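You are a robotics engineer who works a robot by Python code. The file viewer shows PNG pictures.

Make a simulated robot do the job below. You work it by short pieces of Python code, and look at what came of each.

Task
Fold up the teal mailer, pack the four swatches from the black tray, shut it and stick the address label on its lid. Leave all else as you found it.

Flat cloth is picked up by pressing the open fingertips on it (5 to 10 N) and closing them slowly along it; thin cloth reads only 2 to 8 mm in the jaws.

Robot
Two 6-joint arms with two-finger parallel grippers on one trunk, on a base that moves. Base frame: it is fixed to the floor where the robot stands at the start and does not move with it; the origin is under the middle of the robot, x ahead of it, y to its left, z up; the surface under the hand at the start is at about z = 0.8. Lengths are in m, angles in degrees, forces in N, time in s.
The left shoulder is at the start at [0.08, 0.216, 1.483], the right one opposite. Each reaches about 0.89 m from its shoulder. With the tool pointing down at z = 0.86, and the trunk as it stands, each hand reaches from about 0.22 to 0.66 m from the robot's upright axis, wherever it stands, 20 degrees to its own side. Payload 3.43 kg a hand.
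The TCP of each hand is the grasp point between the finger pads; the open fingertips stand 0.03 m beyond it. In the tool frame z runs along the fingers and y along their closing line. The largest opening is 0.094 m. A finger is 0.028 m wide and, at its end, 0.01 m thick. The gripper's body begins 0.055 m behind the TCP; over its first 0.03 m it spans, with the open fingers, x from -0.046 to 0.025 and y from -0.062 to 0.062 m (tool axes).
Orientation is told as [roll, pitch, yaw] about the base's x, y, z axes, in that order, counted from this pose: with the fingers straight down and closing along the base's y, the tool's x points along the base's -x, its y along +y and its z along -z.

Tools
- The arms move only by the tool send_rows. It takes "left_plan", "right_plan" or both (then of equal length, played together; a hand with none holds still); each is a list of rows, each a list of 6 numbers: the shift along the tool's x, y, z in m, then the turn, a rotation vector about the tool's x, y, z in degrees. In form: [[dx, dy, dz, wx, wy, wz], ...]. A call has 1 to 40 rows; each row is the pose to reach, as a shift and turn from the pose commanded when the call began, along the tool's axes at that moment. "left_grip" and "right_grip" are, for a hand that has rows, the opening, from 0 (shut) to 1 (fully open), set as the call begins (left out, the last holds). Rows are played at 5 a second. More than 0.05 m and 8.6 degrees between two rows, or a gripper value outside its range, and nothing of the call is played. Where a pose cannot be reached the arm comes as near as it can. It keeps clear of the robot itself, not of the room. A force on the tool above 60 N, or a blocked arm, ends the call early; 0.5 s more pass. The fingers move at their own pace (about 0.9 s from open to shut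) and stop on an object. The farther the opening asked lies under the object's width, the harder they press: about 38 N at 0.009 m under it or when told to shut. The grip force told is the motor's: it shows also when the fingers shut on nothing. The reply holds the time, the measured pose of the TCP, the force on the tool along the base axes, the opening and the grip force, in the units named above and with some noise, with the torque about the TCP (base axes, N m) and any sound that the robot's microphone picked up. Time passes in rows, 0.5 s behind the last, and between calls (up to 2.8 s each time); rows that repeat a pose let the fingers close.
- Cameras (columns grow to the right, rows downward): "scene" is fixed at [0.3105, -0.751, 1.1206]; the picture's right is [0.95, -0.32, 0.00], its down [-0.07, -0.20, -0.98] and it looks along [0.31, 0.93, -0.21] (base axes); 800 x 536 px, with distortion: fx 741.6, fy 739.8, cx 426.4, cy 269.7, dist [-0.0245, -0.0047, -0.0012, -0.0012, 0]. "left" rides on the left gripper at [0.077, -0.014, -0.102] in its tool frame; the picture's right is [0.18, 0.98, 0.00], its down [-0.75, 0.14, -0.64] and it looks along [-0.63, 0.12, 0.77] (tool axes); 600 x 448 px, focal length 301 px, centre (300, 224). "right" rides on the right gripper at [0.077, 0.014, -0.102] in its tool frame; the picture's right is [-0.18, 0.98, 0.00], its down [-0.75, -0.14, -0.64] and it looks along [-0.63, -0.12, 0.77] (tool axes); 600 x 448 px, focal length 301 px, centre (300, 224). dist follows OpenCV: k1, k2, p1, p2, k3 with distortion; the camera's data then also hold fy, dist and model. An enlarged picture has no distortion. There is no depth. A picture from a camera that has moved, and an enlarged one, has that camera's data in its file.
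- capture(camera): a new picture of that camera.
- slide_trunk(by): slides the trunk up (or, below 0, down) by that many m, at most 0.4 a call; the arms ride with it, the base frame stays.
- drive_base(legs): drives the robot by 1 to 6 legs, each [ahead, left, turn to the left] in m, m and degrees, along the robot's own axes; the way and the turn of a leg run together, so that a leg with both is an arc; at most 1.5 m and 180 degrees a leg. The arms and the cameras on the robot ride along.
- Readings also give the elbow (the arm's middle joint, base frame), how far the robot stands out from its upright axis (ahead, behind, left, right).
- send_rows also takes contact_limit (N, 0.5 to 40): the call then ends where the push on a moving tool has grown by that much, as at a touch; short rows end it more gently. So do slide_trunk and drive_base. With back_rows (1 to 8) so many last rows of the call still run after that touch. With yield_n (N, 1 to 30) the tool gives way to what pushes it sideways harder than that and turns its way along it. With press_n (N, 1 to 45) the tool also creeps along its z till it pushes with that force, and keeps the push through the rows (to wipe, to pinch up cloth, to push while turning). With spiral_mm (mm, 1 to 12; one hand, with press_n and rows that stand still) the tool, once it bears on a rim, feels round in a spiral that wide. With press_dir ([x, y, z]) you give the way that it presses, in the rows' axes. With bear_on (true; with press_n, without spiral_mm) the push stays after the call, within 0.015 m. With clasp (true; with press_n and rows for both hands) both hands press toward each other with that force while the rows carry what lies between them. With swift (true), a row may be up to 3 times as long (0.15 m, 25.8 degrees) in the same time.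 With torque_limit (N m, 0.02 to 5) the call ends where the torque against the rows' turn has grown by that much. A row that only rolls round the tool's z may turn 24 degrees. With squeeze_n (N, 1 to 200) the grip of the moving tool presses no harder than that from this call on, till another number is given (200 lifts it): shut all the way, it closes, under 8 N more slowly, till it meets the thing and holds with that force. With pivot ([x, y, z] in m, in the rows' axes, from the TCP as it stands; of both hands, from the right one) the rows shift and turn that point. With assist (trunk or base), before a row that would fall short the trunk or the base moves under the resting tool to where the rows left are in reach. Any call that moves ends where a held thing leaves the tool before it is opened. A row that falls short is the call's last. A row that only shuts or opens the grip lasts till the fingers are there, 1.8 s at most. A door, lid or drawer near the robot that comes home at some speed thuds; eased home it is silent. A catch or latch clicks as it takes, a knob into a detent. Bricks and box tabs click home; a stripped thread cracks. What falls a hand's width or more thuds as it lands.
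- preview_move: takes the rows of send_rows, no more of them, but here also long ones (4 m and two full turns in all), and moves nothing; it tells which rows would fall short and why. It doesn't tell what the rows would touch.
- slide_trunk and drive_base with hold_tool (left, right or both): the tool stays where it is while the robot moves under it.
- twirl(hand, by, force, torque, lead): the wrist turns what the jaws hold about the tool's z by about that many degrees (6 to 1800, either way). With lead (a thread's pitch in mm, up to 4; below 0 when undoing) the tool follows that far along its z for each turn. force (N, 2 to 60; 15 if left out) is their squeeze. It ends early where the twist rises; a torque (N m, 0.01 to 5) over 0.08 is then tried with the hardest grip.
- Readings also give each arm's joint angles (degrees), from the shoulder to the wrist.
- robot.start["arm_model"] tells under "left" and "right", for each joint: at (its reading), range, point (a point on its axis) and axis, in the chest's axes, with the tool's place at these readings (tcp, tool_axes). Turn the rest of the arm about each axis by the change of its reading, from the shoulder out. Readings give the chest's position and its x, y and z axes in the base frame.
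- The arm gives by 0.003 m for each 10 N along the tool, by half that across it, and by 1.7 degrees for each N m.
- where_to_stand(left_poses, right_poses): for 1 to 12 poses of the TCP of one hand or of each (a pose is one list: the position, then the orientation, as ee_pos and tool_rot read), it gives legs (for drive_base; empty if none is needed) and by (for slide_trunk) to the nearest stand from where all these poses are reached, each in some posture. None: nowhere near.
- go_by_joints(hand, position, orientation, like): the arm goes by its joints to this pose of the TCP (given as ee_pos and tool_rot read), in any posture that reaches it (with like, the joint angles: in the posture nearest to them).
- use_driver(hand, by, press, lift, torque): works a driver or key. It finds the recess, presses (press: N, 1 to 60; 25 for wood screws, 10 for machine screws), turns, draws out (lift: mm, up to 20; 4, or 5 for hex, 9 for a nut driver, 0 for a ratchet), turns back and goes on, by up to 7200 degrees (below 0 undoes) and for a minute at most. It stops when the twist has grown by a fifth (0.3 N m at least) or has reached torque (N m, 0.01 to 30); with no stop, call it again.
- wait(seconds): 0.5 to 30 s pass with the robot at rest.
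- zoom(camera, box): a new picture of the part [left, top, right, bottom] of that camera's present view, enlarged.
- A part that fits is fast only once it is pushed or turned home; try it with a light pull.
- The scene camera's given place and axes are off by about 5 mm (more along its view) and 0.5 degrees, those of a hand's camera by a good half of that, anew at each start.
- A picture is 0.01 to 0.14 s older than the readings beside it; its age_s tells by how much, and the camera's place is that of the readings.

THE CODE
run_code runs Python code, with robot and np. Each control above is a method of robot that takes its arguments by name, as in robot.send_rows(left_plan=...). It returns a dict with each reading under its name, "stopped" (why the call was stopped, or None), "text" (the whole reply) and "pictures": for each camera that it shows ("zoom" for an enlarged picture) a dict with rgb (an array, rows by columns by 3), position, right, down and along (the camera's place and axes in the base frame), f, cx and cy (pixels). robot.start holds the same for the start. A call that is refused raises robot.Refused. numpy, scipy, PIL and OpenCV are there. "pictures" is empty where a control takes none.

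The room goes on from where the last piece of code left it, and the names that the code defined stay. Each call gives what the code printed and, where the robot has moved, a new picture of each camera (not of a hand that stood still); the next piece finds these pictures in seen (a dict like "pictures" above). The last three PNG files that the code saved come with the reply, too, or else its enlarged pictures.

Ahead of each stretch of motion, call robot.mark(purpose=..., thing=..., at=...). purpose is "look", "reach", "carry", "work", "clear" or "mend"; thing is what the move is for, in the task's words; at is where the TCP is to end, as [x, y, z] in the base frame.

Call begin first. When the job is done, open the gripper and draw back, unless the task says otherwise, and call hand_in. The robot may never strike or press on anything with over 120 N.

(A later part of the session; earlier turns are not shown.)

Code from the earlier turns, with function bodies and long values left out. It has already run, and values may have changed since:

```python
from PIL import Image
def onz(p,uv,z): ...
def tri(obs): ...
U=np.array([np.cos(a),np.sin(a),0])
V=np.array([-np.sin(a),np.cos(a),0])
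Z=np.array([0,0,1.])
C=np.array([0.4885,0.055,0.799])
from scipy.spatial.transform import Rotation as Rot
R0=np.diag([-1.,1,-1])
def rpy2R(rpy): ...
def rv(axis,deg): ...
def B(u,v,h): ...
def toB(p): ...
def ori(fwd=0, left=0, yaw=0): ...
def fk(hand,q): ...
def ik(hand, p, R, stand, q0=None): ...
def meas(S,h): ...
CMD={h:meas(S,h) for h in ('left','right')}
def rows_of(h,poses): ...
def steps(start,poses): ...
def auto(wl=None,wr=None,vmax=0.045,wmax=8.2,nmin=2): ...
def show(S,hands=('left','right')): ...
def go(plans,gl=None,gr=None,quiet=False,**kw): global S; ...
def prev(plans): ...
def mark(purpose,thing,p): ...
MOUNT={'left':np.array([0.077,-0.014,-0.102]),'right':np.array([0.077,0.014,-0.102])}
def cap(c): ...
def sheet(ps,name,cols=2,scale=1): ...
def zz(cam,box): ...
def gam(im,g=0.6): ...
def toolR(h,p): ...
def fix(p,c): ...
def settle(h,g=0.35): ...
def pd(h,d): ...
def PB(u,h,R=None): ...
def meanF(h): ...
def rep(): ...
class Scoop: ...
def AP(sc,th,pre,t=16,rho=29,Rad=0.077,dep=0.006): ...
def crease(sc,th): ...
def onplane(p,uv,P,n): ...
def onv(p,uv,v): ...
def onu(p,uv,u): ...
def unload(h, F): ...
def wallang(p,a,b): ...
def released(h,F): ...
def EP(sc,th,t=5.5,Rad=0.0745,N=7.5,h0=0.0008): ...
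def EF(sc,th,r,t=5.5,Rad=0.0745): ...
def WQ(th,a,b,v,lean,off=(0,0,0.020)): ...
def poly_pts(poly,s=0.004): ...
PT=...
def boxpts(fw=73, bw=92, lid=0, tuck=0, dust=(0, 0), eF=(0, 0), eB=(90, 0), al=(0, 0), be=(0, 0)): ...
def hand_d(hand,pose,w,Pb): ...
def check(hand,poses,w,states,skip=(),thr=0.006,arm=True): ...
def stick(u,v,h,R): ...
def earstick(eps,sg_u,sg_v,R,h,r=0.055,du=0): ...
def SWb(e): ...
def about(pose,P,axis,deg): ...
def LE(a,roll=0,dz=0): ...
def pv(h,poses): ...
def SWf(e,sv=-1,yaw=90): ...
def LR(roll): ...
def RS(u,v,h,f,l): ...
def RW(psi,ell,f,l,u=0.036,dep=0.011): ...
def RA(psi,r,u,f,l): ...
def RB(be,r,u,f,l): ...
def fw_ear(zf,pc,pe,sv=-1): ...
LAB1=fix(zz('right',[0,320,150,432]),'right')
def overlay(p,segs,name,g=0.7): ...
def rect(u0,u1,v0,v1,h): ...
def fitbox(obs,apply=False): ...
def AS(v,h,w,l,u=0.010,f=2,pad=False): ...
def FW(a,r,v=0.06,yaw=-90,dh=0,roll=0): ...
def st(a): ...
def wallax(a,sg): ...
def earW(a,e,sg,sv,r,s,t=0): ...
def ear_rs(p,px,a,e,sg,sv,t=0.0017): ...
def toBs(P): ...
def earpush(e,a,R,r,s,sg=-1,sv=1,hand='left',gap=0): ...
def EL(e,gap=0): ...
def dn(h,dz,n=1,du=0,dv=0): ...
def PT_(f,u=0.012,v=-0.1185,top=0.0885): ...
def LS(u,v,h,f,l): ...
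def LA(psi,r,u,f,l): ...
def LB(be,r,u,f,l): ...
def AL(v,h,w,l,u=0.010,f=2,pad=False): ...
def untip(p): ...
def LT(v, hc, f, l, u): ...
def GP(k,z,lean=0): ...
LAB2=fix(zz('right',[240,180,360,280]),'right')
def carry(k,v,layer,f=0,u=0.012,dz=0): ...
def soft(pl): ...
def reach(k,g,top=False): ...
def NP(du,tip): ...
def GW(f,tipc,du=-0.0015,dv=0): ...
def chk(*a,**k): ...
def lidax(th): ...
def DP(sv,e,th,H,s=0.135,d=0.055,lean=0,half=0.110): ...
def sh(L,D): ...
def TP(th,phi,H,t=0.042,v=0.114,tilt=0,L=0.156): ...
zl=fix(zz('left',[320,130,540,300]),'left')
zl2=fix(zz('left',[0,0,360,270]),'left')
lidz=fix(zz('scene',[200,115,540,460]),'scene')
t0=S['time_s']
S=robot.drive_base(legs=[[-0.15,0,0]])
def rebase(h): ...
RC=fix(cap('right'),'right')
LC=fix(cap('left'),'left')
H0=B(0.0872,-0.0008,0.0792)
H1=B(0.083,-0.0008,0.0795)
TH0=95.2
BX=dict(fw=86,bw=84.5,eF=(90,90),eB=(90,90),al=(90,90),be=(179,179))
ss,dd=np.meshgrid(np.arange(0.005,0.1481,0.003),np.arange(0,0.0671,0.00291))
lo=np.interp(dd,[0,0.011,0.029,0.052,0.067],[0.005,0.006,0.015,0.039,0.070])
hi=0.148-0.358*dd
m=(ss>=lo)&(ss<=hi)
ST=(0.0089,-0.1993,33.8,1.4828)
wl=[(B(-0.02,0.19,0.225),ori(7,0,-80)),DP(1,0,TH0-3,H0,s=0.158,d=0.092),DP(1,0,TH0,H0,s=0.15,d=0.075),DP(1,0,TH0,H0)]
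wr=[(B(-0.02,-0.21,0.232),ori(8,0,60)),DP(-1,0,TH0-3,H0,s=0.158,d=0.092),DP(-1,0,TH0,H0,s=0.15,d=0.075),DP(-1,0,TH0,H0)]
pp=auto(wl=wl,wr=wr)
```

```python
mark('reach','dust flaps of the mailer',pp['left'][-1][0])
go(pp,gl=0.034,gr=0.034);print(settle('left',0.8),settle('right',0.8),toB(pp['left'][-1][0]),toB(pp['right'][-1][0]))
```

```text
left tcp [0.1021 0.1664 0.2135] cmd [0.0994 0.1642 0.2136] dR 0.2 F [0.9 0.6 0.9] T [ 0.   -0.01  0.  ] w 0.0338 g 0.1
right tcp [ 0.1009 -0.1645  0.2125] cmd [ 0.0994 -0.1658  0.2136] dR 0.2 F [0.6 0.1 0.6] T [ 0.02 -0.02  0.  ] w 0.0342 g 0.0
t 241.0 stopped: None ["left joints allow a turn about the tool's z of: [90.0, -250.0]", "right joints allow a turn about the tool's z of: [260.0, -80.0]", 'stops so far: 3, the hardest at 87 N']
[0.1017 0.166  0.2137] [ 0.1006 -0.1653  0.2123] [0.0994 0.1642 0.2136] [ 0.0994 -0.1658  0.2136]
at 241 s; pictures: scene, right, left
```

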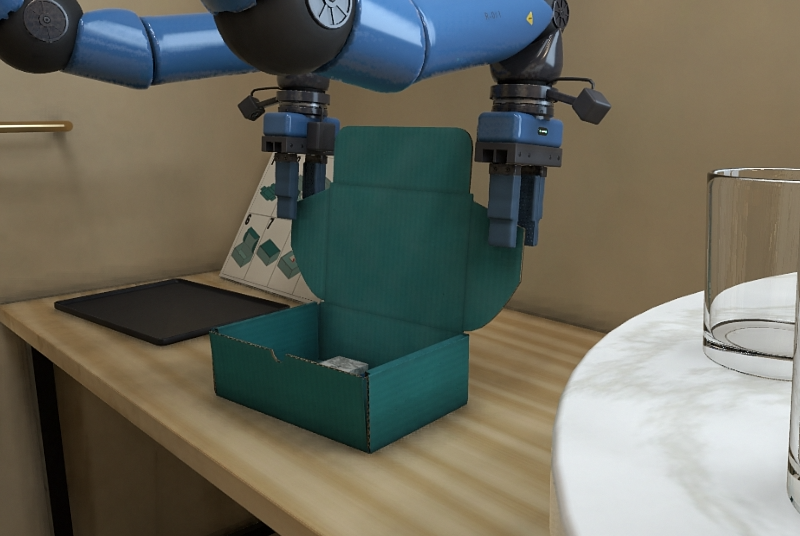

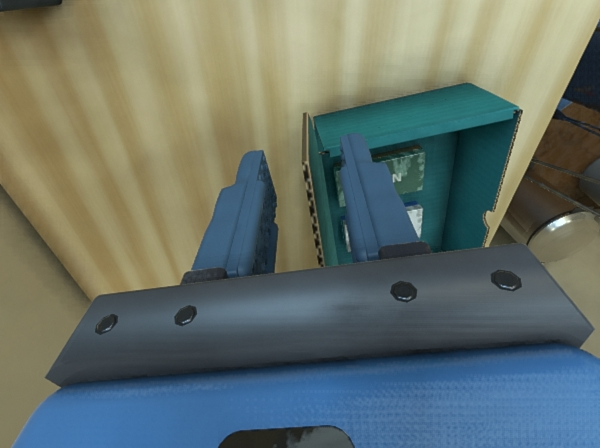

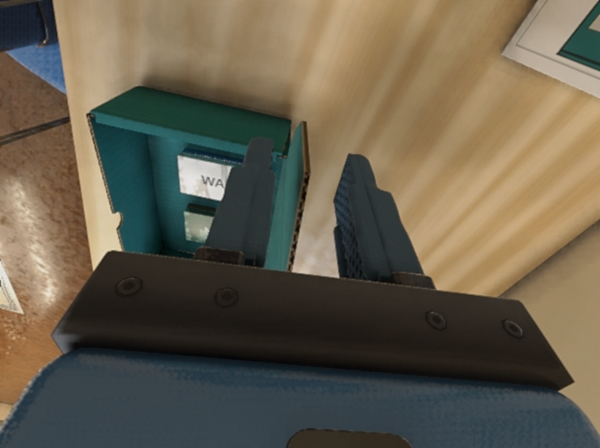

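```python
g0={'left':DP(1,0,TH0,H0),'right':DP(-1,0,TH0,H0)}
go({h:[g0[h]]*5 for h in g0},gl=0,gr=0,squeeze_n=24)
es=np.linspace(0,95,14)[1:]
p2={'left':[DP(1,e,TH0-2*e/95,H0-U*0.002*e/95) for e in es],'right':[DP(-1,e,TH0-2*e/95,H0-U*0.002*e/95) for e in es]}
r=robot.preview_move(**{h+'_plan':rows_of(h,p) for h,p in p2.items()})['text'];print(r)
for h in p2: check(h,p2[h],0.003,[dict(BX,bw=85.5,dust=(e,e)) for e in es],skip=('dustL','dustR'),thr=0.005)
if r.startswith('every') and max(S['left_gripper_width'],S['right_gripper_width'])<0.008:
    mark('work','dust flaps of the mailer',p2['left'][-1][0])
    go(p2)
z=zz('scene',[200,80,560,460]);Image.fromarray(gam(z['rgb'],0.7)).save('z1.png')
```

```text
left tcp [0.0993 0.1656 0.2137] cmd [0.0994 0.1642 0.2136] dR 0.2 F [ 0.1  0.8 -0.2] T [-0.05  0.01  0.  ] w 0.0059 g 32.9
right tcp [ 0.0991 -0.165   0.2149] cmd [ 0.0994 -0.1658  0.2136] dR 0.4 F [-0.4 -0.  -0.7] T [-0.05  0.01  0.02] w 0.0056 g 26.7
t 242.5 stopped: None ['left_mean force: [-0.47, 0.45, 0.19]', 'right_mean force: [0.07, -0.37, -0.13]', "left joints allow a turn about the tool's z of: [90.0, -250.0]", "right joints allow a turn about the tool's z of: [260.0, -80.0]", 'stops so far: 3, the hardest at 87 N']
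every row is in reach
left tcp [0.0385 0.1043 0.2166] cmd [0.038  0.1044 0.217 ] dR 0.1 F [ 0.5  2.5 -2.9] T [0.01 0.02 0.06] w 0.0056 g 22.7
right tcp [ 0.0361 -0.1071  0.2197] cmd [ 0.038 -0.106  0.217] dR 0.4 F [ 1.  -2.5  2.3] T [-0.06  0.02 -0.05] w 0.0024 g 21.2
t 245.5 stopped: None ["left joints allow a turn about the tool's z of: [190.0, -140.0]", "right joints allow a turn about the tool's z of: [160.0, -180.0]", 'stops so far: 3, the hardest at 87 N']
at 245 s; pictures: scene, right, left, z1.png
```

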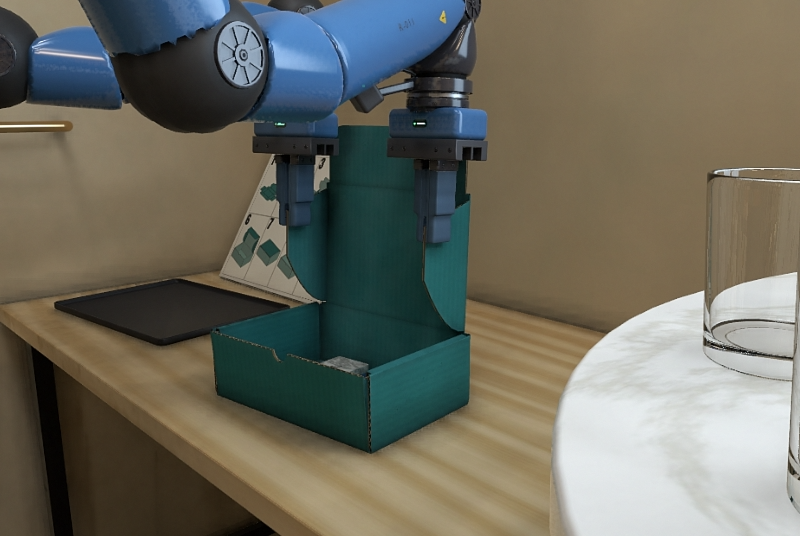

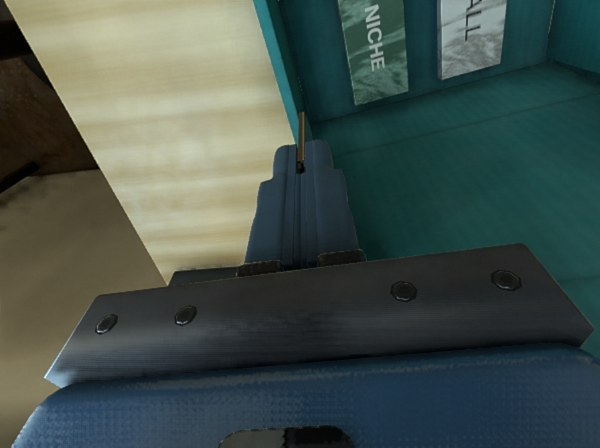

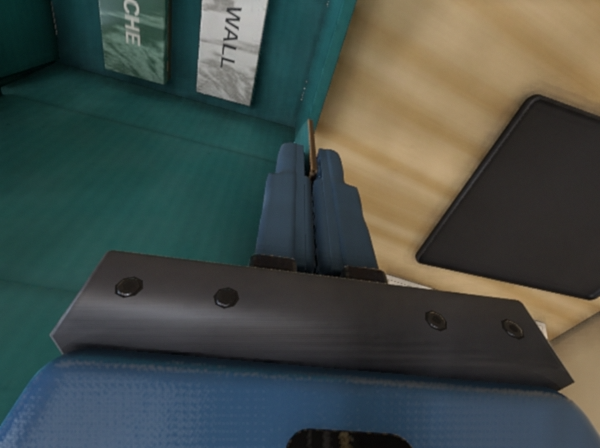

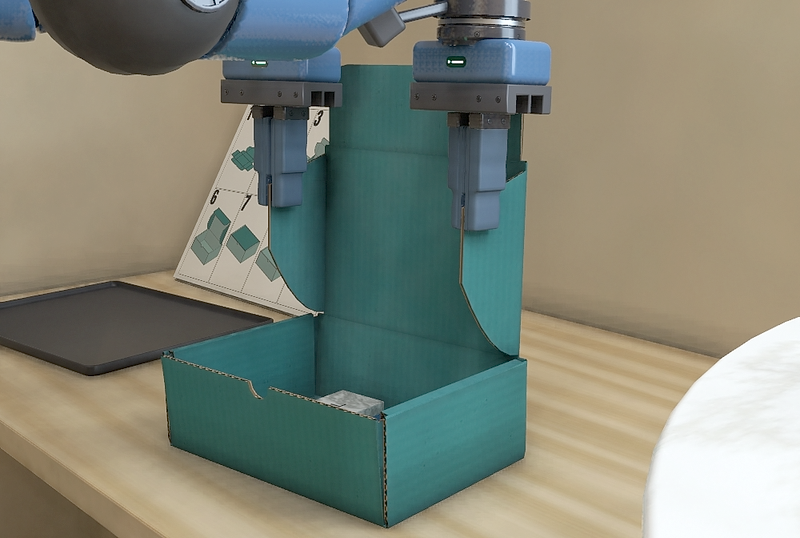

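```python
show(S)
Hs=H0-U*0.002;ths=np.linspace(TH0-2,42,13)[1:]
Hf=lambda th:Hs+(H1-Hs)*np.clip((TH0-2-th)/12,0,1)
p3={'left':[DP(1,95,t,Hf(t)) for t in ths],'right':[DP(-1,95,t,Hf(t)) for t in ths]}
r=robot.preview_move(**{h+'_plan':rows_of(h,p) for h,p in p3.items()})['text'];print(r,steps(CMD['left'],p3['left']))
ok=True
for h in p3: ok&=chk(h,p3[h],0.004,[dict(BX,bw=87,lid=180-t-87,dust=(95,95)) for t in ths],skip=('dustL','dustR'),thr=0.004)
print(ok)
if r.startswith('every') and ok:
    mark('work','lid of the mailer',p3['left'][-1][0])
    go(p3,contact_limit=15)
    z=zz('scene',[140,130,520,460]);Image.fromarray(gam(z['rgb'],0.7)).save('z1.png')
```

```text
left tcp [0.0385 0.1043 0.2166] cmd [0.038  0.1044 0.217 ] dR 0.1 F [ 0.5  2.5 -2.9] T [0.01 0.02 0.06] w 0.0056 g 22.7
right tcp [ 0.0361 -0.1071  0.2197] cmd [ 0.038 -0.106  0.217] dR 0.4 F [ 1.  -2.5  2.3] T [-0.06  0.02 -0.05] w 0.0024 g 21.2
t 245.5 stopped: None ["left joints allow a turn about the tool's z of: [190.0, -140.0]", "right joints allow a turn about the tool's z of: [160.0, -180.0]", 'stops so far: 3, the hardest at 87 N']
every row is in reach (np.float64(0.011545163013997209), np.float64(4.266666666666683))
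0 [0.027 0.104 0.213] ['body-tuck 2']
1 [0.017 0.104 0.209] ['body-tuck 3']
2 [0.006 0.104 0.203] ['body-tuck 4']
3 [-0.003  0.104  0.197] ['body-tuck 4']
4 [-0.011  0.104  0.191] ['body-tuck 4']
5 [-0.019  0.104  0.183] ['body-tuck 4']
6 [-0.027  0.104  0.176] ['body-tuck 4']
7 [-0.033  0.104  0.167] ['body-tuck 4']
8 [-0.04   0.104  0.158] ['body-tuck 4']
9 [-0.045  0.104  0.149] ['body-tuck 4']
10 [-0.05   0.104  0.139] ['body-tuck 4']
11 [-0.054  0.104  0.129] ['body-tuck 4']
0 [ 0.027 -0.106  0.213] ['body-tuck 2']
1 [ 0.017 -0.106  0.209] ['body-tuck 3']
2 [ 0.006 -0.106  0.203] ['body-tuck 4']
3 [-0.003 -0.106  0.197] ['body-tuck 4']
4 [-0.011 -0.106  0.191] ['body-tuck 4']
5 [-0.019 -0.106  0.183] ['body-tuck 4']
6 [-0.027 -0.106  0.176] ['body-tuck 4']
7 [-0.033 -0.106  0.167] ['body-tuck 4']
8 [-0.04  -0.106  0.158] ['body-tuck 4']
9 [-0.045 -0.106  0.149] ['body-tuck 4']
10 [-0.05  -0.106  0.139] ['body-tuck 4']
11 [-0.054 -0.106  0.129] ['body-tuck 4']
False
at 245 s; pictures: scene
```

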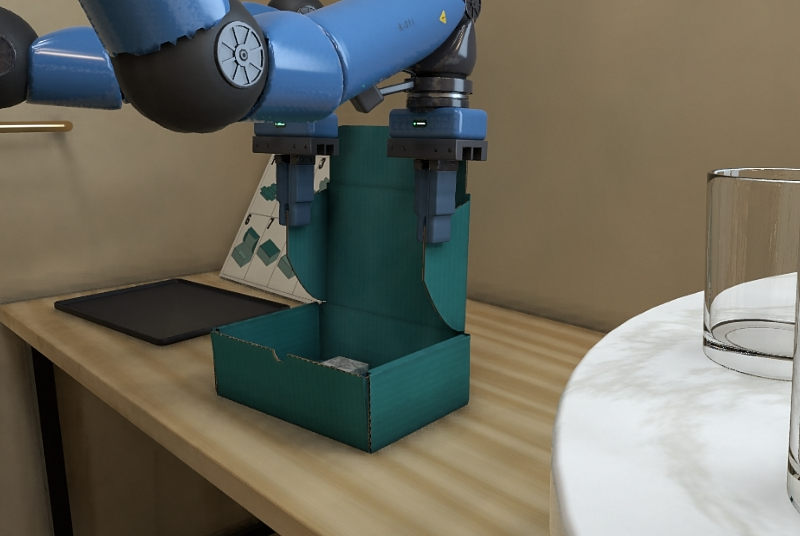

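```python
mark('work','lid of the mailer',p3['left'][-1][0])
go(p3,contact_limit=15)
z=zz('scene',[140,130,520,460]);Image.fromarray(gam(z['rgb'],0.7)).save('z1.png')
```

```text
left tcp [-0.0525  0.103   0.1298] cmd [-0.054   0.1044  0.1291] dR 0.2 F [1.7 0.8 1.8] T [0.08 0.25 0.  ] w 0.002 g 22.6
right tcp [-0.0528 -0.1059  0.1301] cmd [-0.054  -0.106   0.1291] dR 0.3 F [0.4 0.2 0.5] T [-0.13 -0.29 -0.05] w 0.0024 g 21.3
t 251.1 stopped: None ["left joints allow a turn about the tool's z of: [230.0, -110.0]", "right joints allow a turn about the tool's z of: [140.0, -190.0]", 'stops so far: 3, the hardest at 87 N']
at 251 s; pictures: scene, right, left, z1.png
```

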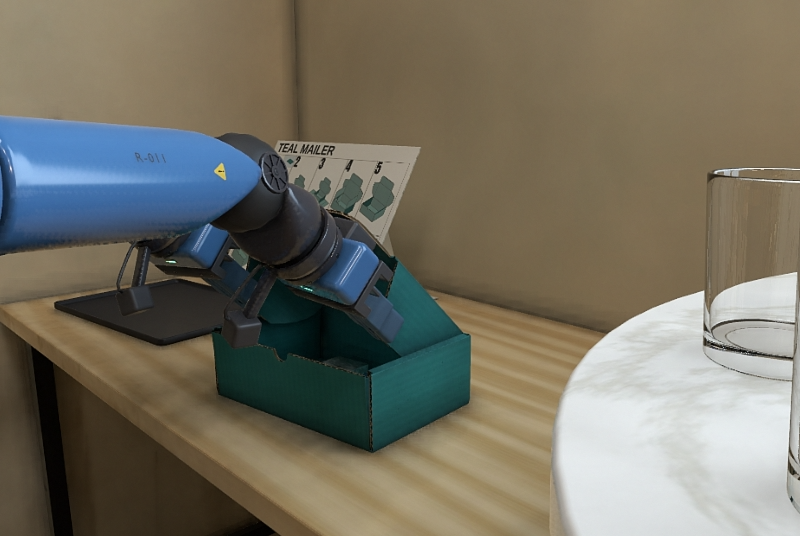

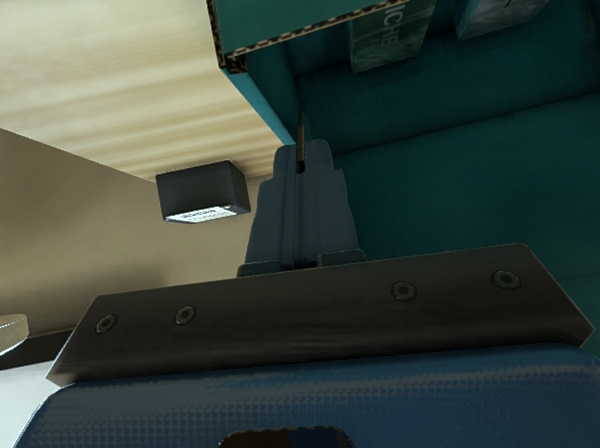

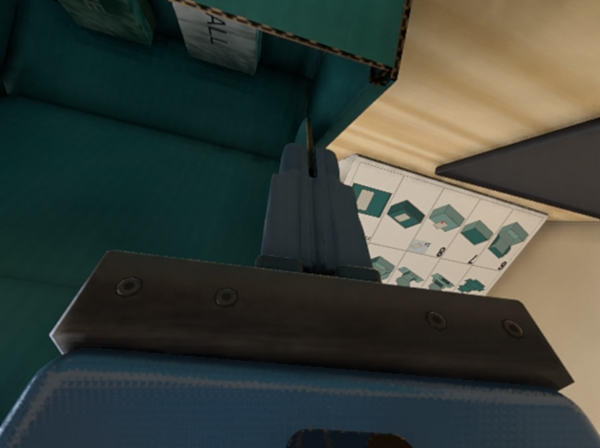

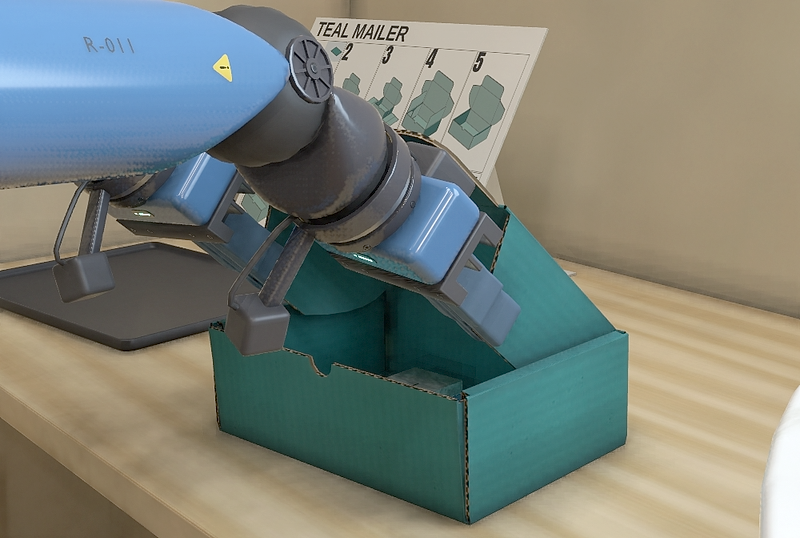

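```python
ims=[zz('right',[145,150,265,240]) for i in range(4)];LAB3=fix(ims[0],'right');av=np.mean([i['rgb'].astype(float) for i in ims],0);Image.fromarray(gam(av.astype(np.uint8),0.7)).save('z1.png')
ims=[zz('left',[345,165,545,285]) for i in range(3)];CARD=fix(ims[0],'left');av=np.mean([i['rgb'].astype(float) for i in ims],0);Image.fromarray(np.rot90(av.astype(np.uint8),2)).save('z2.png')
sheet([gam(LAB1['rgb'],0.8),gam(LAB2['rgb'],0.7)],'z3.png')
```

```text
at 251 s; pictures: z1.png, z2.png, z3.png
```

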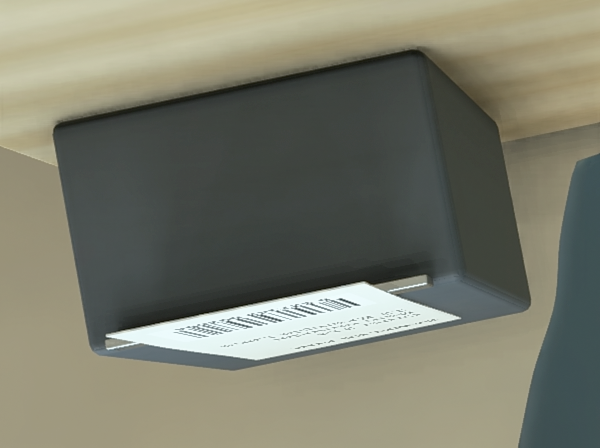

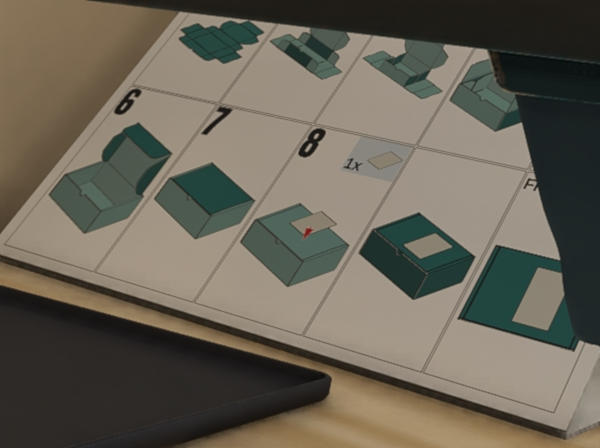

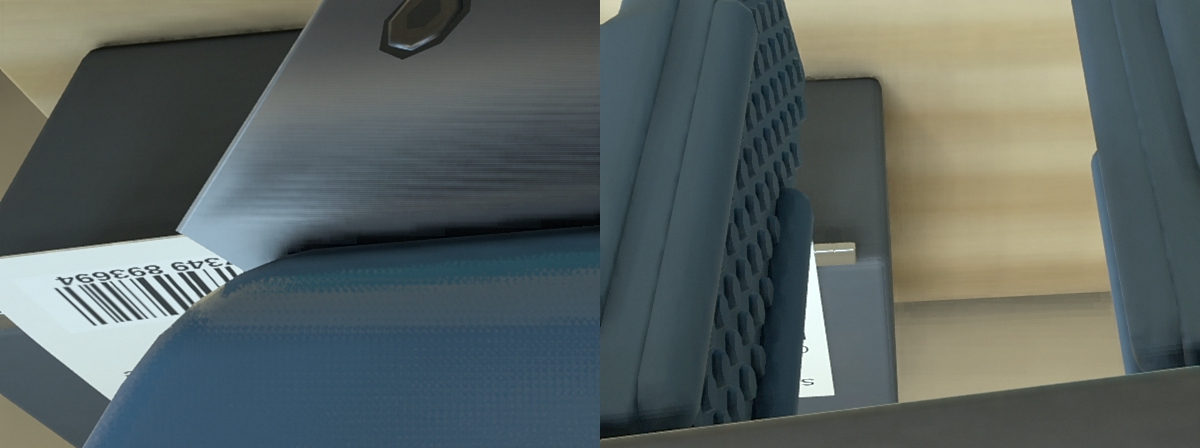

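```python
X,r=tri([(LAB3,(461,320)),(LAB2,(234,395))]);print('back-left',X,toB(X),r)
X2,r=tri([(LAB3,(427,281)),(LAB2,(255,250))]);print('peel bar end',toB(X2),r)
X3,r=tri([(LAB3,(425,50)),(LAB2,(280,78))]);print('disp bottom',toB(X3),r,toB(onz(LAB3,(425,50),0.8)),toB(onz(LAB3,(54,125),0.8)))
zl_=X[2]
for px in [(106,334),(365,281),(461,320),(258,360)]: print(px,toB(onz(LAB3,px,zl_)))
print('LAB1 front edge',toB(onz(LAB1,(0,257),zl_)),toB(onz(LAB1,(180,237),zl_)),'side',toB(onz(LAB1,(0,312),zl_)),toB(onz(LAB1,(110,400),zl_)))
print('LAB2 side',toB(onz(LAB2,(214,245),zl_)))
```

```text
back-left [ 0.9015 -0.0372  0.8772] [ 0.33   -0.2879  0.0772] [np.float64(0.0010270943099779657), np.float64(0.0010270943099780546)]
peel bar end [ 0.2467 -0.263   0.0744] [np.float64(0.0012093786744045857), np.float64(0.0012093786744046017)]
disp bottom [ 0.2568 -0.2545  0.0024] [np.float64(0.0005911337389320483), np.float64(0.0005911337389321418)] [ 0.2632 -0.2575  0.    ] [ 0.2427 -0.3747  0.    ]
(106, 334) [ 0.1924 -0.3359  0.0772]
(365, 281) [ 0.2035 -0.2639  0.0772]
(461, 320) [ 0.3266 -0.2875  0.0772]
(258, 360) [ 0.3118 -0.3591  0.0772]
LAB1 front edge [ 0.2086 -0.3323  0.0772] [ 0.2141 -0.3001  0.0772] side [ 0.2307 -0.3465  0.0772] [ 0.2827 -0.3549  0.0772]
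LAB2 side [ 0.2384 -0.2722  0.0772]
at 251 s; pictures: none, as the robot has not moved
```

```python
print(robot.start['arm_model']['left']['range']); print(S['left_joint angles'],S['right_joint angles'])
def TP(th,phi,H,t=0.040,v=0.114,tilt=0,L=0.156,sv=1,flip=1):
    a,n=lidax(th);K=H+a*L;a2,n2=lidax(th-phi)
    p=K+a2*t+sv*V*v;tr=np.radians(tilt)
    z_=-sv*V*np.cos(tr)+a2*np.sin(tr);x_=flip*(-a2*np.cos(tr)-sv*V*np.sin(tr))
    return (p,np.array([x_,np.cross(z_,x_),z_]).T)
seq=[(48,0),(46,20),(43,40),(39,60),(34,80),(29,100),(22,100)]
for h,sv in (('left',1),('right',-1)):
  for flip in (1,-1):
    sols=[]
    for q4,q5,q6 in [(a,b,c) for a in (-90,90) for b in (-90,90) for c in (-100,0,100)]:
        q=np.array(S[h+'_joint angles']);q[4:]=[q4,q5,q6]
        q,e,el=ik(h,*TP(48,0,H1,sv=sv,flip=flip),ST,q)
        if e<1 and not any(np.abs(q-s).max()<5 for s in sols): sols.append(q)
    for q in sols:
        out=[]
        for th,ph in seq:
            q,e,el=ik(h,*TP(th,ph,H1,sv=sv,flip=flip),ST,q);out.append((q.round().astype(int).tolist(),round(e)))
        print(h,flip,out[0],out[3],out[-1],[o[1] for o in out])
```

```text
[[-107.0, 107.0], [-66.0, 124.0], [0.0, 0.0], [2.0, 147.0], [-164.0, 164.0], [-115.0, 115.0], [-172.0, 172.0]]
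[-39.0, -10.8, 0.0, 97.8, -35.9, -51.6, 56.8] [-11.4, -20.4, 0.0, 105.9, -14.6, -39.0, 24.6]
left 1 ([5, 7, 0, 71, 89, -96, -144], 0) ([1, -3, 0, 94, 71, -86, -172], 133) ([5, 26, 0, 12, -95, 93, -130], 3) [0, 0, 60, 133, 201, 0, 3]
left 1 ([5, 7, 0, 71, -91, 96, 36], 0) ([6, 7, 0, 58, -93, 96, -46], 0) ([5, 26, 0, 12, -95, 93, -130], 3) [0, 0, 0, 0, 0, 0, 3]
left -1 ([5, 7, 0, 71, -91, 96, -144], 0) ([1, -3, 0, 94, -109, 86, -172], 133) ([-44, -18, 0, 76, -164, -28, -172], 219) [0, 0, 60, 133, 201, 215, 219]
left -1 ([5, 7, 0, 71, 89, -96, 36], 0) ([6, 7, 0, 58, 87, -96, -46], 0) ([5, 26, 0, 12, 85, -93, -130], 3) [0, 0, 0, 0, 0, 0, 3]
right 1 ([25, 12, 0, 64, 84, -113, -147], 0) ([25, 1, 0, 89, 78, -108, -172], 149) ([26, 28, 0, 12, -110, 103, -130], 14) [0, 0, 70, 149, 231, 4, 14]
right 1 ([25, 12, 0, 64, -96, 113, 33], 0) ([26, 13, 0, 50, -102, 113, -50], 0) ([26, 28, 0, 12, -110, 103, -130], 14) [0, 0, 0, 0, 0, 4, 14]
right -1 ([25, 12, 0, 64, -96, 113, -147], 0) ([25, 1, 0, 89, -102, 108, -172], 149) ([-35, -25, 0, 77, -164, -36, -172], 266) [0, 0, 70, 149, 231, 264, 266]
right -1 ([25, 12, 0, 64, 84, -113, 33], 0) ([26, 13, 0, 50, 78, -113, -50], 0) ([26, 28, 0, 12, 70, -103, -130], 14) [0, 0, 0, 0, 0, 4, 14]
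at 251 s; pictures: none, as the robot has not moved
```

```python
aL,nL=lidax(42)
def outw(h,sv):
    p,R=CMD[h];return [(p+aL*0.025+sv*V*0.004,R),(p+aL*0.042+sv*V*0.022+nL*0.006,R),(p+aL*0.046+sv*V*0.075+nL*0.008,R)]
wl=outw('left',1);wl+=[(wl[-1][0]+V*0.04+Z*0.035,rv(V,-12)@wl[-1][1])]
WR=(B(-0.07,-0.185,0.17),ori(8,18,90))
wr=outw('right',-1)+[(B(-0.085,-0.2,0.17),ori(28,8,40)),WR]
pp=auto(wl=wl,wr=wr);print(len(pp['left']))
pp={h:[CMD[h]]*3+pp[h] for h in pp};prev(pp)
BX2=dict(BX,bw=87,lid=180-42-87,dust=(90,90))
for h in pp: print(h);check(h,pp[h][3:],0.024,BX2,skip=(),thr=0.004)
```

```text
18
every row is in reach
left
0 [-0.058  0.104  0.134] ['body-tuck 3']
1 [-0.063  0.105  0.139] ['body-tuck 3']
2 [-0.069  0.107  0.144] ['body-tuck 3']
right
0 [-0.07  -0.108  0.144] ['body-tuck 3']
at 251 s; pictures: scene
```

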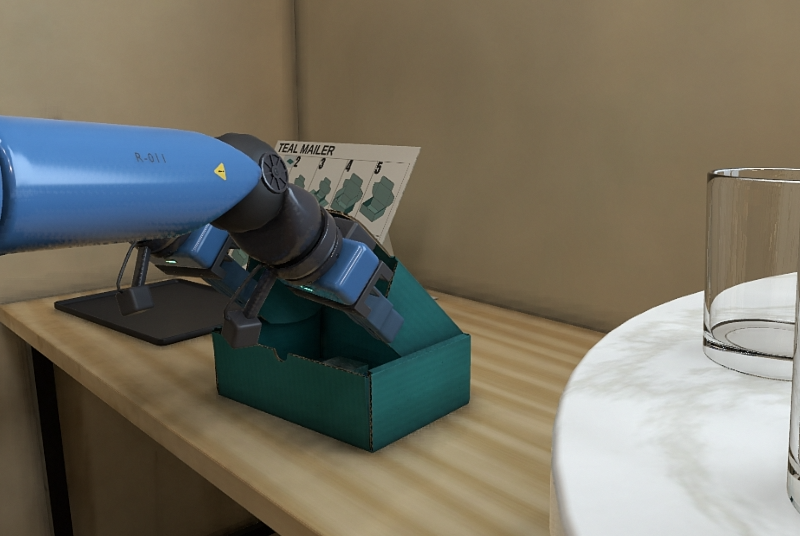

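```python
mark('clear','dust flaps of the mailer',pp['left'][-1][0])
go(pp,gl=0.026,gr=0.026,squeeze_n=200)
z=zz('scene',[140,130,520,460]);Image.fromarray(gam(z['rgb'],0.7)).save('z1.png')
```

```text
left tcp [-0.093   0.2184  0.1885] cmd [-0.0935  0.2194  0.189 ] dR 0.2 F [-0.9  0.1 -0.5] T [ 0.01  0.02 -0.01] w 0.0262 g 0.0
right tcp [-0.0714 -0.1857  0.1713] cmd [-0.07  -0.185  0.17 ] dR 0.3 F [ 0.7  0.4 -0.3] T [-0.    0.01 -0.02] w 0.0265 g 0.1
t 256.2 stopped: None ["left joints allow a turn about the tool's z of: [210.0, -120.0]", "right joints allow a turn about the tool's z of: [270.0, -70.0]", 'stops so far: 3, the hardest at 87 N']
at 256 s; pictures: scene, right, left, z1.png
```

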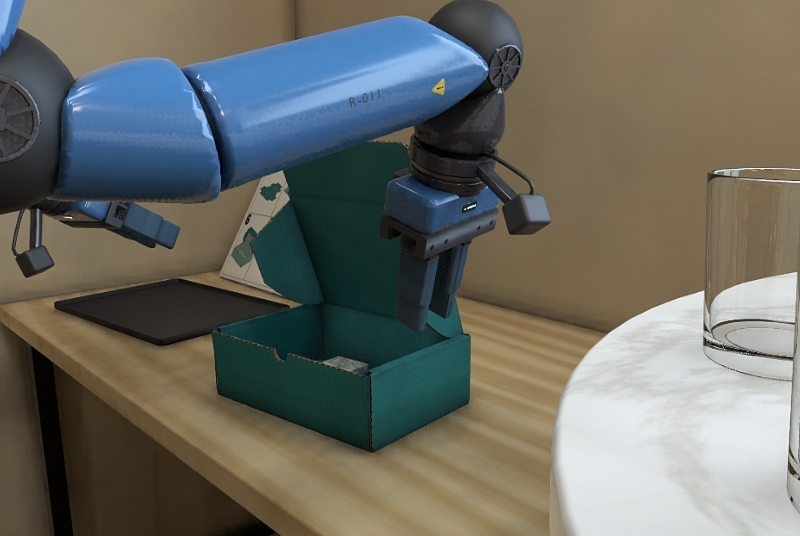

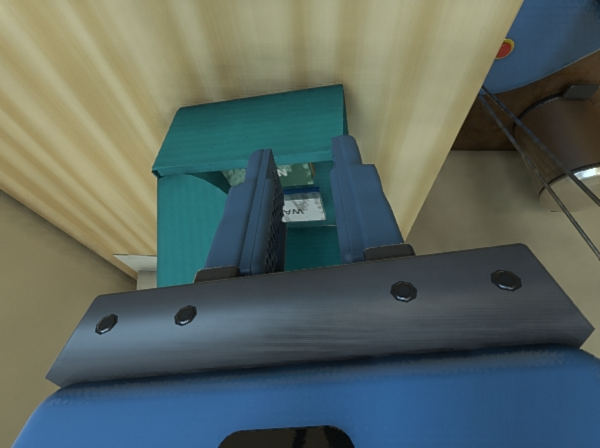

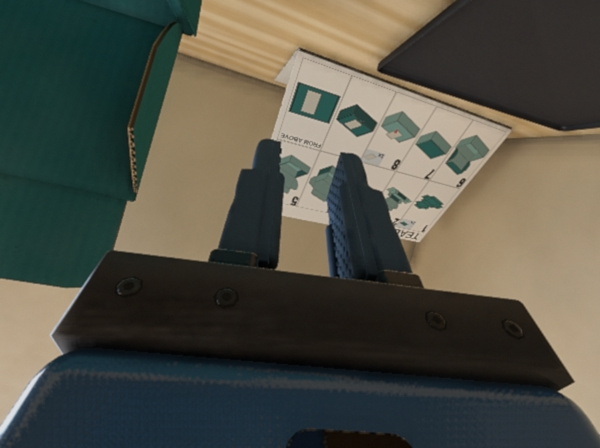

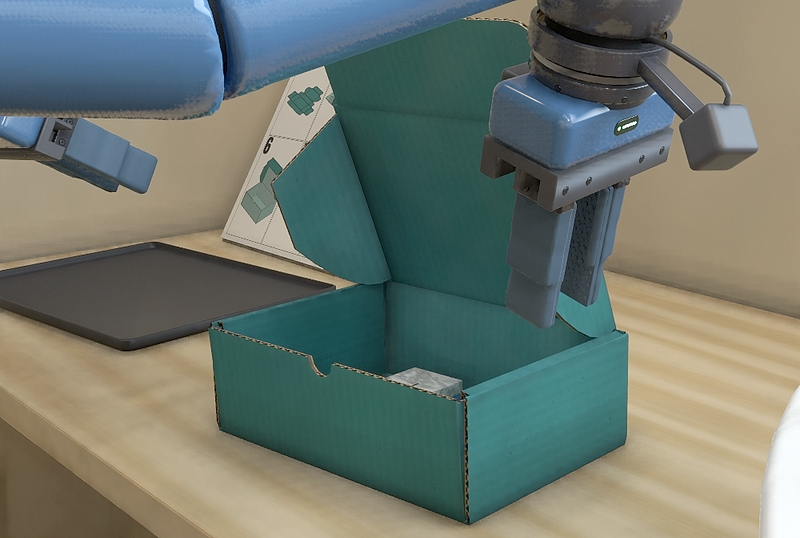

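```python
za=fix(zz('scene',[245,185,345,320]),'scene');Image.fromarray(gam(za['rgb'],0.6)).save('z1.png')
zb=fix(zz('right',[140,130,300,290]),'right');zl=fix(zz('left',[0,0,300,300]),'left');sheet([gam(zb['rgb'],0.6),gam(zl['rgb'],0.55)],'z2.png')
zc=fix(zz('scene',[415,290,485,350]),'scene');Image.fromarray(gam(zc['rgb'],0.6)).save('z3.png')
ims=[zz('left',[265,55,385,155]) for i in range(3)];CARD2=fix(ims[0],'left');CARD2['rgb']=np.mean([i['rgb'].astype(float) for i in ims],0).astype(np.uint8)
```

```text
at 256 s; pictures: z1.png, z2.png, z3.png
```

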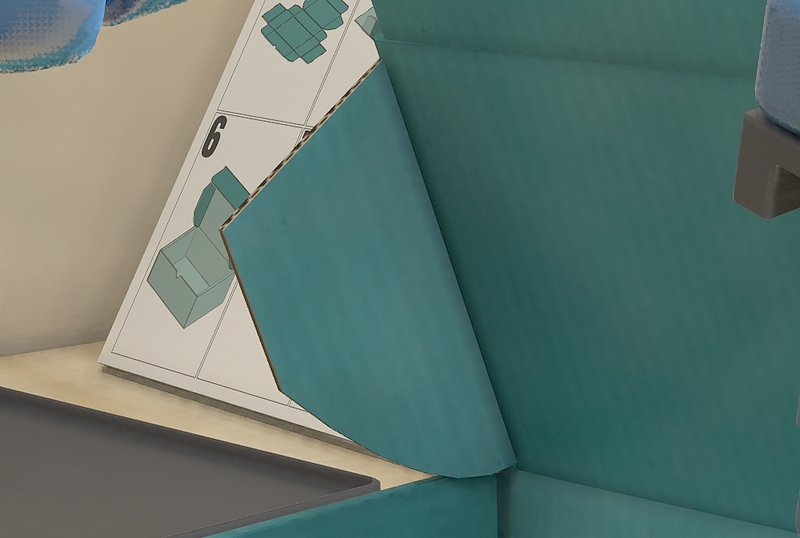

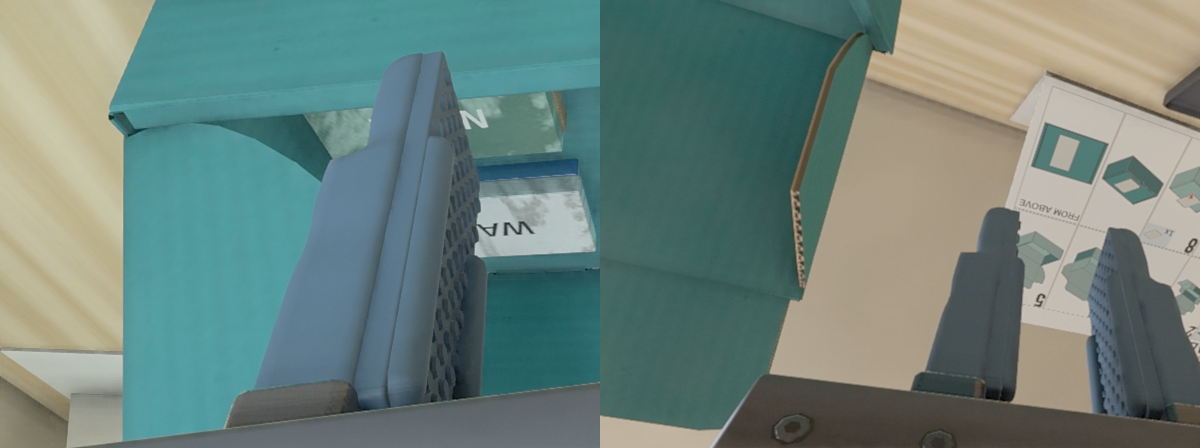

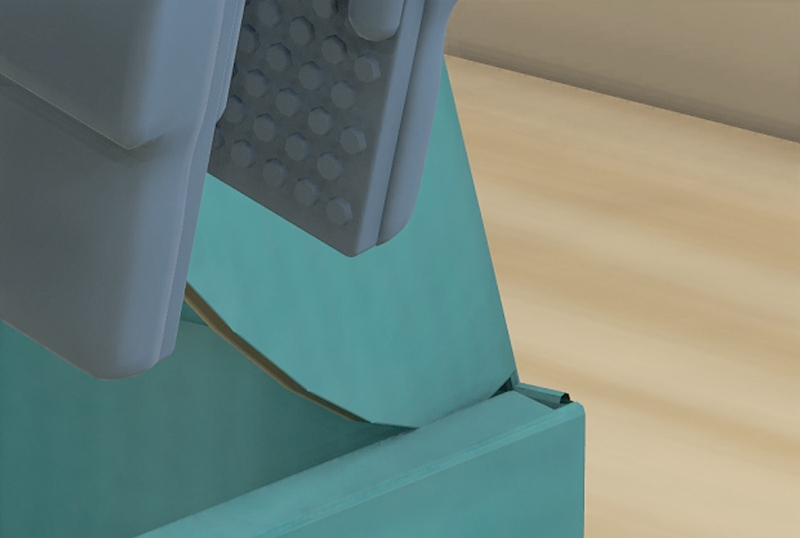

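```python
pts={}
for nm,a,b in (('corner top',(222,231),(195,191)),('root top',(380,62),(202,287)),('corner low',(280,390),(229,70)),('lid corner',(372,37),(203,298))):
    X,r=tri([(za,a),(zl,b)]);pts[nm]=toB(X);print(nm,toB(X),np.round(r[0],4))
hb=onv(za,(515,466),0.109);print('hinge L',hb,'hinge R',onv(zc,(514,380),-0.111),onv(zb,(128,135),-0.111))
d=pts['lid corner']-hb;th=np.degrees(np.arctan2(d[2],-d[0]));print('theta',th,np.hypot(d[0],d[2]))
print('left flap e',np.degrees(np.arccos((pts['corner top'][1]-pts['root top'][1])/0.067)))
zf=fix(z,'scene');RC=fix(cap('right'),'right')
obs=[(zf,(470,524),(-0.08,-0.1210,0.0005)),(zf,(626,442),(0.08,-0.1219,0.002)),(zf,(220,430),(-0.08,0.120,0.0005)),(RC,(342,84),(-0.08,-0.1219,0.001)),(RC,(180,107),(0.08,-0.1219,0.001)),(RC,(152,169),(0.08,-0.1219,0.081))]
fitbox(obs)
ims=[zz('right',[150,160,250,215]) for i in range(3)];av=np.mean([i['rgb'].astype(float) for i in ims],0);Image.fromarray(gam(av.astype(np.uint8),0.6)).save('z1.png');zb2=fix(ims[0],'right')
ims=[zz('left',[120,0,210,70]) for i in range(4)];av=np.mean([i['rgb'].astype(float) for i in ims],0);Image.fromarray(gam(av.astype(np.uint8),0.5)).save('z2.png')
zd=fix(zz('scene',[285,285,335,320]),'scene');Image.fromarray(gam(zd['rgb'],0.6)).save('z3.png')
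```

```text
corner top [-0.0201  0.118   0.1716] 0.0001
root top [0.0332 0.1069 0.2172] 0.0001
corner low [-0.0021  0.1174  0.1203] 0.0003
lid corner [0.0323 0.1087 0.2237] 0.001
hinge L [0.0855 0.109  0.0806] hinge R [ 0.0856 -0.111   0.0811] [ 0.0856 -0.111   0.08  ]
theta 69.59303121870269 0.15272144862291984
left flap e 80.46275624544838
du,dv,dyaw [ 0.0037 -0.0011 -0.333 ] res mm [1.7 0.7 0.5 0.2 1.3 0.4]
at 256 s; pictures: z1.png, z2.png, z3.png
```

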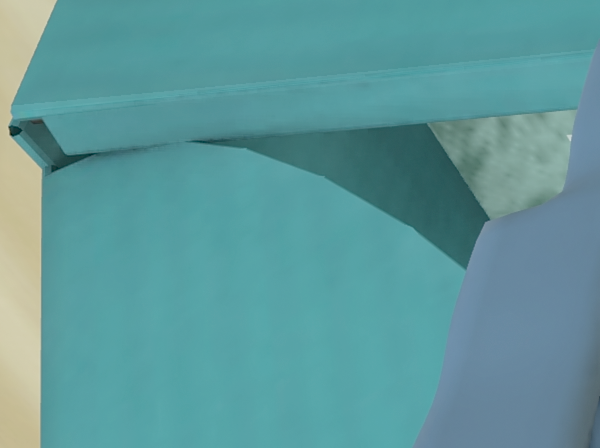

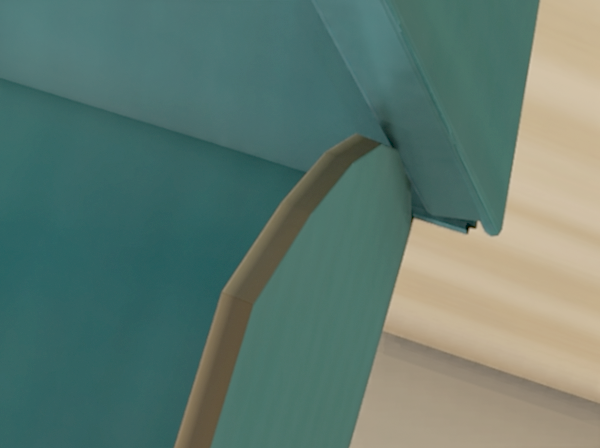

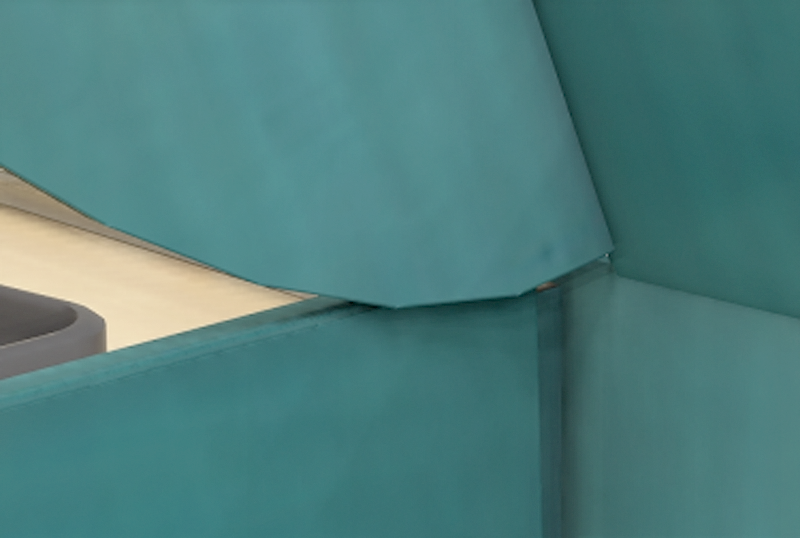

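```python
fitbox(obs,True)
H2=B(0.082,0,0.080);print(toB(H2))
seq=[(69.5,0),(64,20),(57,40),(49,60),(40,80),(30,100),(22,100)]
def RH(pitch,yaw=0):  # right hand pointing forward, closing vertically; pitch: degrees below level
    return rv(Z,yaw)@ori(90-pitch,0,90)
for dz in (0,-0.08,-0.12,-0.16):
    st_=(ST[0],ST[1],ST[2],ST[3]+dz);q=np.array([5,7,0,71,-91,96,60.]);out=[]
    for th,ph in seq:
        q,e,el=ik('left',*TP(th,ph,H2),st_,q);out.append((q.round().astype(int).tolist(),round(e)))
    print(dz,'L',out[0],out[-1],[o[1] for o in out])
    q=np.array(S['right_joint angles'])
    for nm,ps in (('wait',(B(-0.07,-0.185,0.17),ori(25,18,90))),('press0',(B(-0.05,-0.03,0.17),ori(25,0,90))),('press1',(B(-0.07,-0.03,0.11),ori(25,0,90))),('prelabel',(B(0.12,-0.29,0.085),RH(0,-9))),('label',(B(0.20,-0.30,0.075),RH(0,-9))),('place',(B(-0.065,-0.03,0.11),RH(13)))):
        q,e,el=ik('right',*ps,st_,q);print('   ',nm,q.round().astype(int).tolist(),round(e),el.round(2))
```

```text
du,dv,dyaw [ 0.0037 -0.0011 -0.333 ] res mm [1.7 0.7 0.5 0.2 1.3 0.4]
[0.4717 0.0262 0.8   ] 32.58379416572238
[ 0.082 -0.     0.08 ]
0 L ([4, 17, 0, 64, -91, 95, 61], 0) ([5, 26, 0, 12, -95, 93, -129], 4) [0, 0, 0, 0, 0, 0, 4]
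    wait [19, -11, 0, 113, 24, -82, -103] 0 [ 0.16 -0.34  1.12]
    press0 [-22, -6, 0, 109, -10, -80, -67] 0 [ 0.19 -0.34  1.12]
    press1 [-24, -9, 0, 102, -11, -70, -64] 0 [ 0.18 -0.35  1.12]
    prelabel [18, 26, 0, 12, -10, 50, -84] 11 [ 0.38 -0.28  1.17]
    label [16, 32, 0, 12, -8, 37, -84] 53 [ 0.41 -0.27  1.19]
    place [-40, 19, 0, 2, 47, 79, -105] 83 [ 0.24 -0.19  1.15]
-0.08 L ([4, 15, 0, 81, -89, 95, 76], 0) ([5, 8, 0, 61, -92, 96, -99], 0) [0, 0, 0, 0, 0, 0, 0]
    wait [19, -8, 0, 125, 24, -96, -97] 0 [ 0.18 -0.34  1.04]
    press0 [-22, -3, 0, 121, -10, -95, -70] 0 [ 0.21 -0.32  1.04]
    press1 [-24, -8, 0, 115, -10, -84, -66] 0 [ 0.19 -0.35  1.04]
    prelabel [18, 8, 0, 58, -18, 25, -73] 0 [ 0.28 -0.31  1.05]
    label [16, 34, 0, 12, -9, 43, -84] 2 [ 0.42 -0.26  1.12]
    place [-42, 22, 0, 2, 49, 88, -108] 136 [ 0.24 -0.17  1.08]
-0.12 L ([4, 16, 0, 88, -89, 95, 83], 0) ([5, 5, 0, 73, -91, 96, -91], 0) [0, 0, 0, 0, 0, 0, 0]
    wait [19, -6, 0, 130, 24, -103, -94] 0 [ 0.2  -0.33  1.  ]
    press0 [-22, 0, 0, 126, -10, -102, -71] 0 [ 0.22 -0.3   1.  ]
    press1 [-24, -7, 0, 121, -10, -91, -68] 0 [ 0.19 -0.34  1.  ]
    prelabel [18, 4, 0, 71, -27, 17, -64] 0 [ 0.26 -0.32  1.  ]
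    label [16, 21, 0, 45, -14, 25, -77] 0 [ 0.35 -0.28  1.04]
    place [-36, -23, 0, 104, 90, 36, -172] 23 [ 0.16 -0.44  1.02]
-0.16 L ([4, 17, 0, 94, -88, 95, 90], 0) ([5, 3, 0, 82, -91, 97, -83], 0) [0, 0, 0, 0, 0, 0, 0]
    wait [19, -2, 0, 134, 25, -110, -90] 0 [ 0.22 -0.33  0.96]
    press0 [-22, 4, 0, 130, -10, -110, -72] 0 [ 0.23 -0.28  0.96]
    press1 [-24, -4, 0, 126, -10, -99, -69] 0 [ 0.2  -0.33  0.96]
    prelabel [18, 2, 0, 81, -47, 11, -44] 0 [ 0.24 -0.32  0.96]
    label [16, 17, 0, 59, -24, 15, -67] 0 [ 0.33 -0.29  0.99]
    place [-36, -24, 0, 117, -66, -40, -20] 0 [ 0.16 -0.44  0.98]
at 256 s; pictures: none, as the robot has not moved
```

```python
H2=B(0.0819,-0.0003,0.080)
print({k:toB(B(*v)) for k,v in {}.items()})
lc=tri([(za,(372,37)),(zl,(203,298))])[0];print('lid corner',toB(lc),'hinge',onv(za,(515,466),0.109))
tk=tri([(zf,(470,18)),(zl,(100,430))]);
TH1=69.5
pre=TP(TH1,0,H2,v=0.19,tilt=8)
q1,e,el=ik('left',*pre,ST,np.array([5,7,0,71,-91,96,60.]));q0=np.array(S['left_joint angles']);print(q0,q1.round(),e)
Rc=rv(Z,ST[2]);pc=np.array([ST[0],ST[1],ST[3]])
ps=[]
for t in np.linspace(0,1,11):
    a,b,_=fk('left',q0+(q1-q0)*t);ps.append((Rc@a+pc,Rc@b))
print([toB(p[0]).round(3).tolist() for p in ps])
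BX3=dict(BX,bw=88,lid=180-TH1-88,dust=(80,80))
check('left',ps,0.026,BX3,thr=0.02,arm=False)
q=q1
for th,ph in [(TH1,0)]+seq[1:]:
    q,e,el=ik('left',*TP(th,ph,H2,v=0.116,tilt=8),ST,q);print(q.round().astype(int).tolist(),round(e))
```

```text
{}
lid corner [0.0279 0.11   0.2237] hinge [0.0797 0.109  0.0811]
[-21.5 -29.3   0.  115.7 -34.2 -33.   45.4] [ 13.  24.   0.  48. -88. 108.  53.] 3.764038146833372e-13
[[-0.1, 0.219, 0.189], [-0.052, 0.204, 0.205], [-0.013, 0.188, 0.221], [0.018, 0.171, 0.236], [0.04, 0.154, 0.248], [0.054, 0.141, 0.255], [0.06, 0.132, 0.258], [0.058, 0.132, 0.258], [0.049, 0.14, 0.258], [0.034, 0.159, 0.259], [0.013, 0.19, 0.264]]
4 [0.04  0.154 0.248] ['f-1-lid 20']
5 [0.054 0.141 0.255] ['f-1-lid 17']
6 [0.06  0.132 0.258] ['f-1-lid 18', 'f-1-tuck 20']
7 [0.058 0.132 0.258] ['f-1-lid 18', 'f-1-tuck 19']
8 [0.049 0.14  0.258] ['f-1-tuck 19']
9 [0.034 0.159 0.259] ['f-1-tuck 20']
[4, 21, 0, 53, -85, 100, 55] 0
[4, 18, 0, 56, -88, 102, 29] 0
[4, 15, 0, 57, -92, 103, 0] 0
[5, 14, 0, 56, -96, 102, -32] 0
[5, 13, 0, 52, -100, 99, -66] 0
[5, 15, 0, 44, -101, 94, -102] 0
[5, 17, 0, 36, -101, 92, -116] 0
at 256 s; pictures: none, as the robot has not moved
```

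```python
H2=B(0.081,0,0.0803)
pre=TP(TH1,0,H2,v=0.215,tilt=8)
q1,e,el=ik('left',*pre,ST,q1);print(q1.round(),e)
ps=[]
for t in np.linspace(0,1,11):
    a,b,_=fk('left',q0+(q1-q0)*t);ps.append((Rc@a+pc,Rc@b))
check('left',ps,0.026,BX3,thr=0.035,arm=False)
def R2rpy(R): return Rot.from_matrix(R@R0.T).as_euler('xyz',degrees=True)
print(R2rpy(meas(S,'left')[1]),S['left_tool_rot'],np.abs(rpy2R(R2rpy(pre[1]))-pre[1]).max(),R2rpy(pre[1]))
```

```text
[ 16.  26.   0.  46. -89. 111.  52.] 1.4892415351396526e-13
4 [0.044 0.16  0.246] ['f-1-lid 27', 'f-1-dustL 28', 'body-dustL 34', 'f-1-tuck 31']
5 [0.058 0.149 0.253] ['f-1-lid 26', 'f-1-dustL 28', 'body-dustL 27', 'f-1-tuck 30']
6 [0.064 0.144 0.256] ['f-1-lid 27', 'f-1-dustL 29', 'body-dustL 29', 'f-1-tuck 30']
7 [0.062 0.146 0.256] ['f-1-lid 28', 'f-1-dustL 30', 'f-1-tuck 31']
8 [0.052 0.158 0.255] ['f-1-lid 28', 'f-1-dustL 31', 'f-1-tuck 28']
[ -8.4 -59.5  42.8] [-8.4, -59.5, 42.8] 6.661338147750939e-16 [ 110.417   -68.0571 -169.2822]
at 256 s; pictures: none, as the robot has not moved
```

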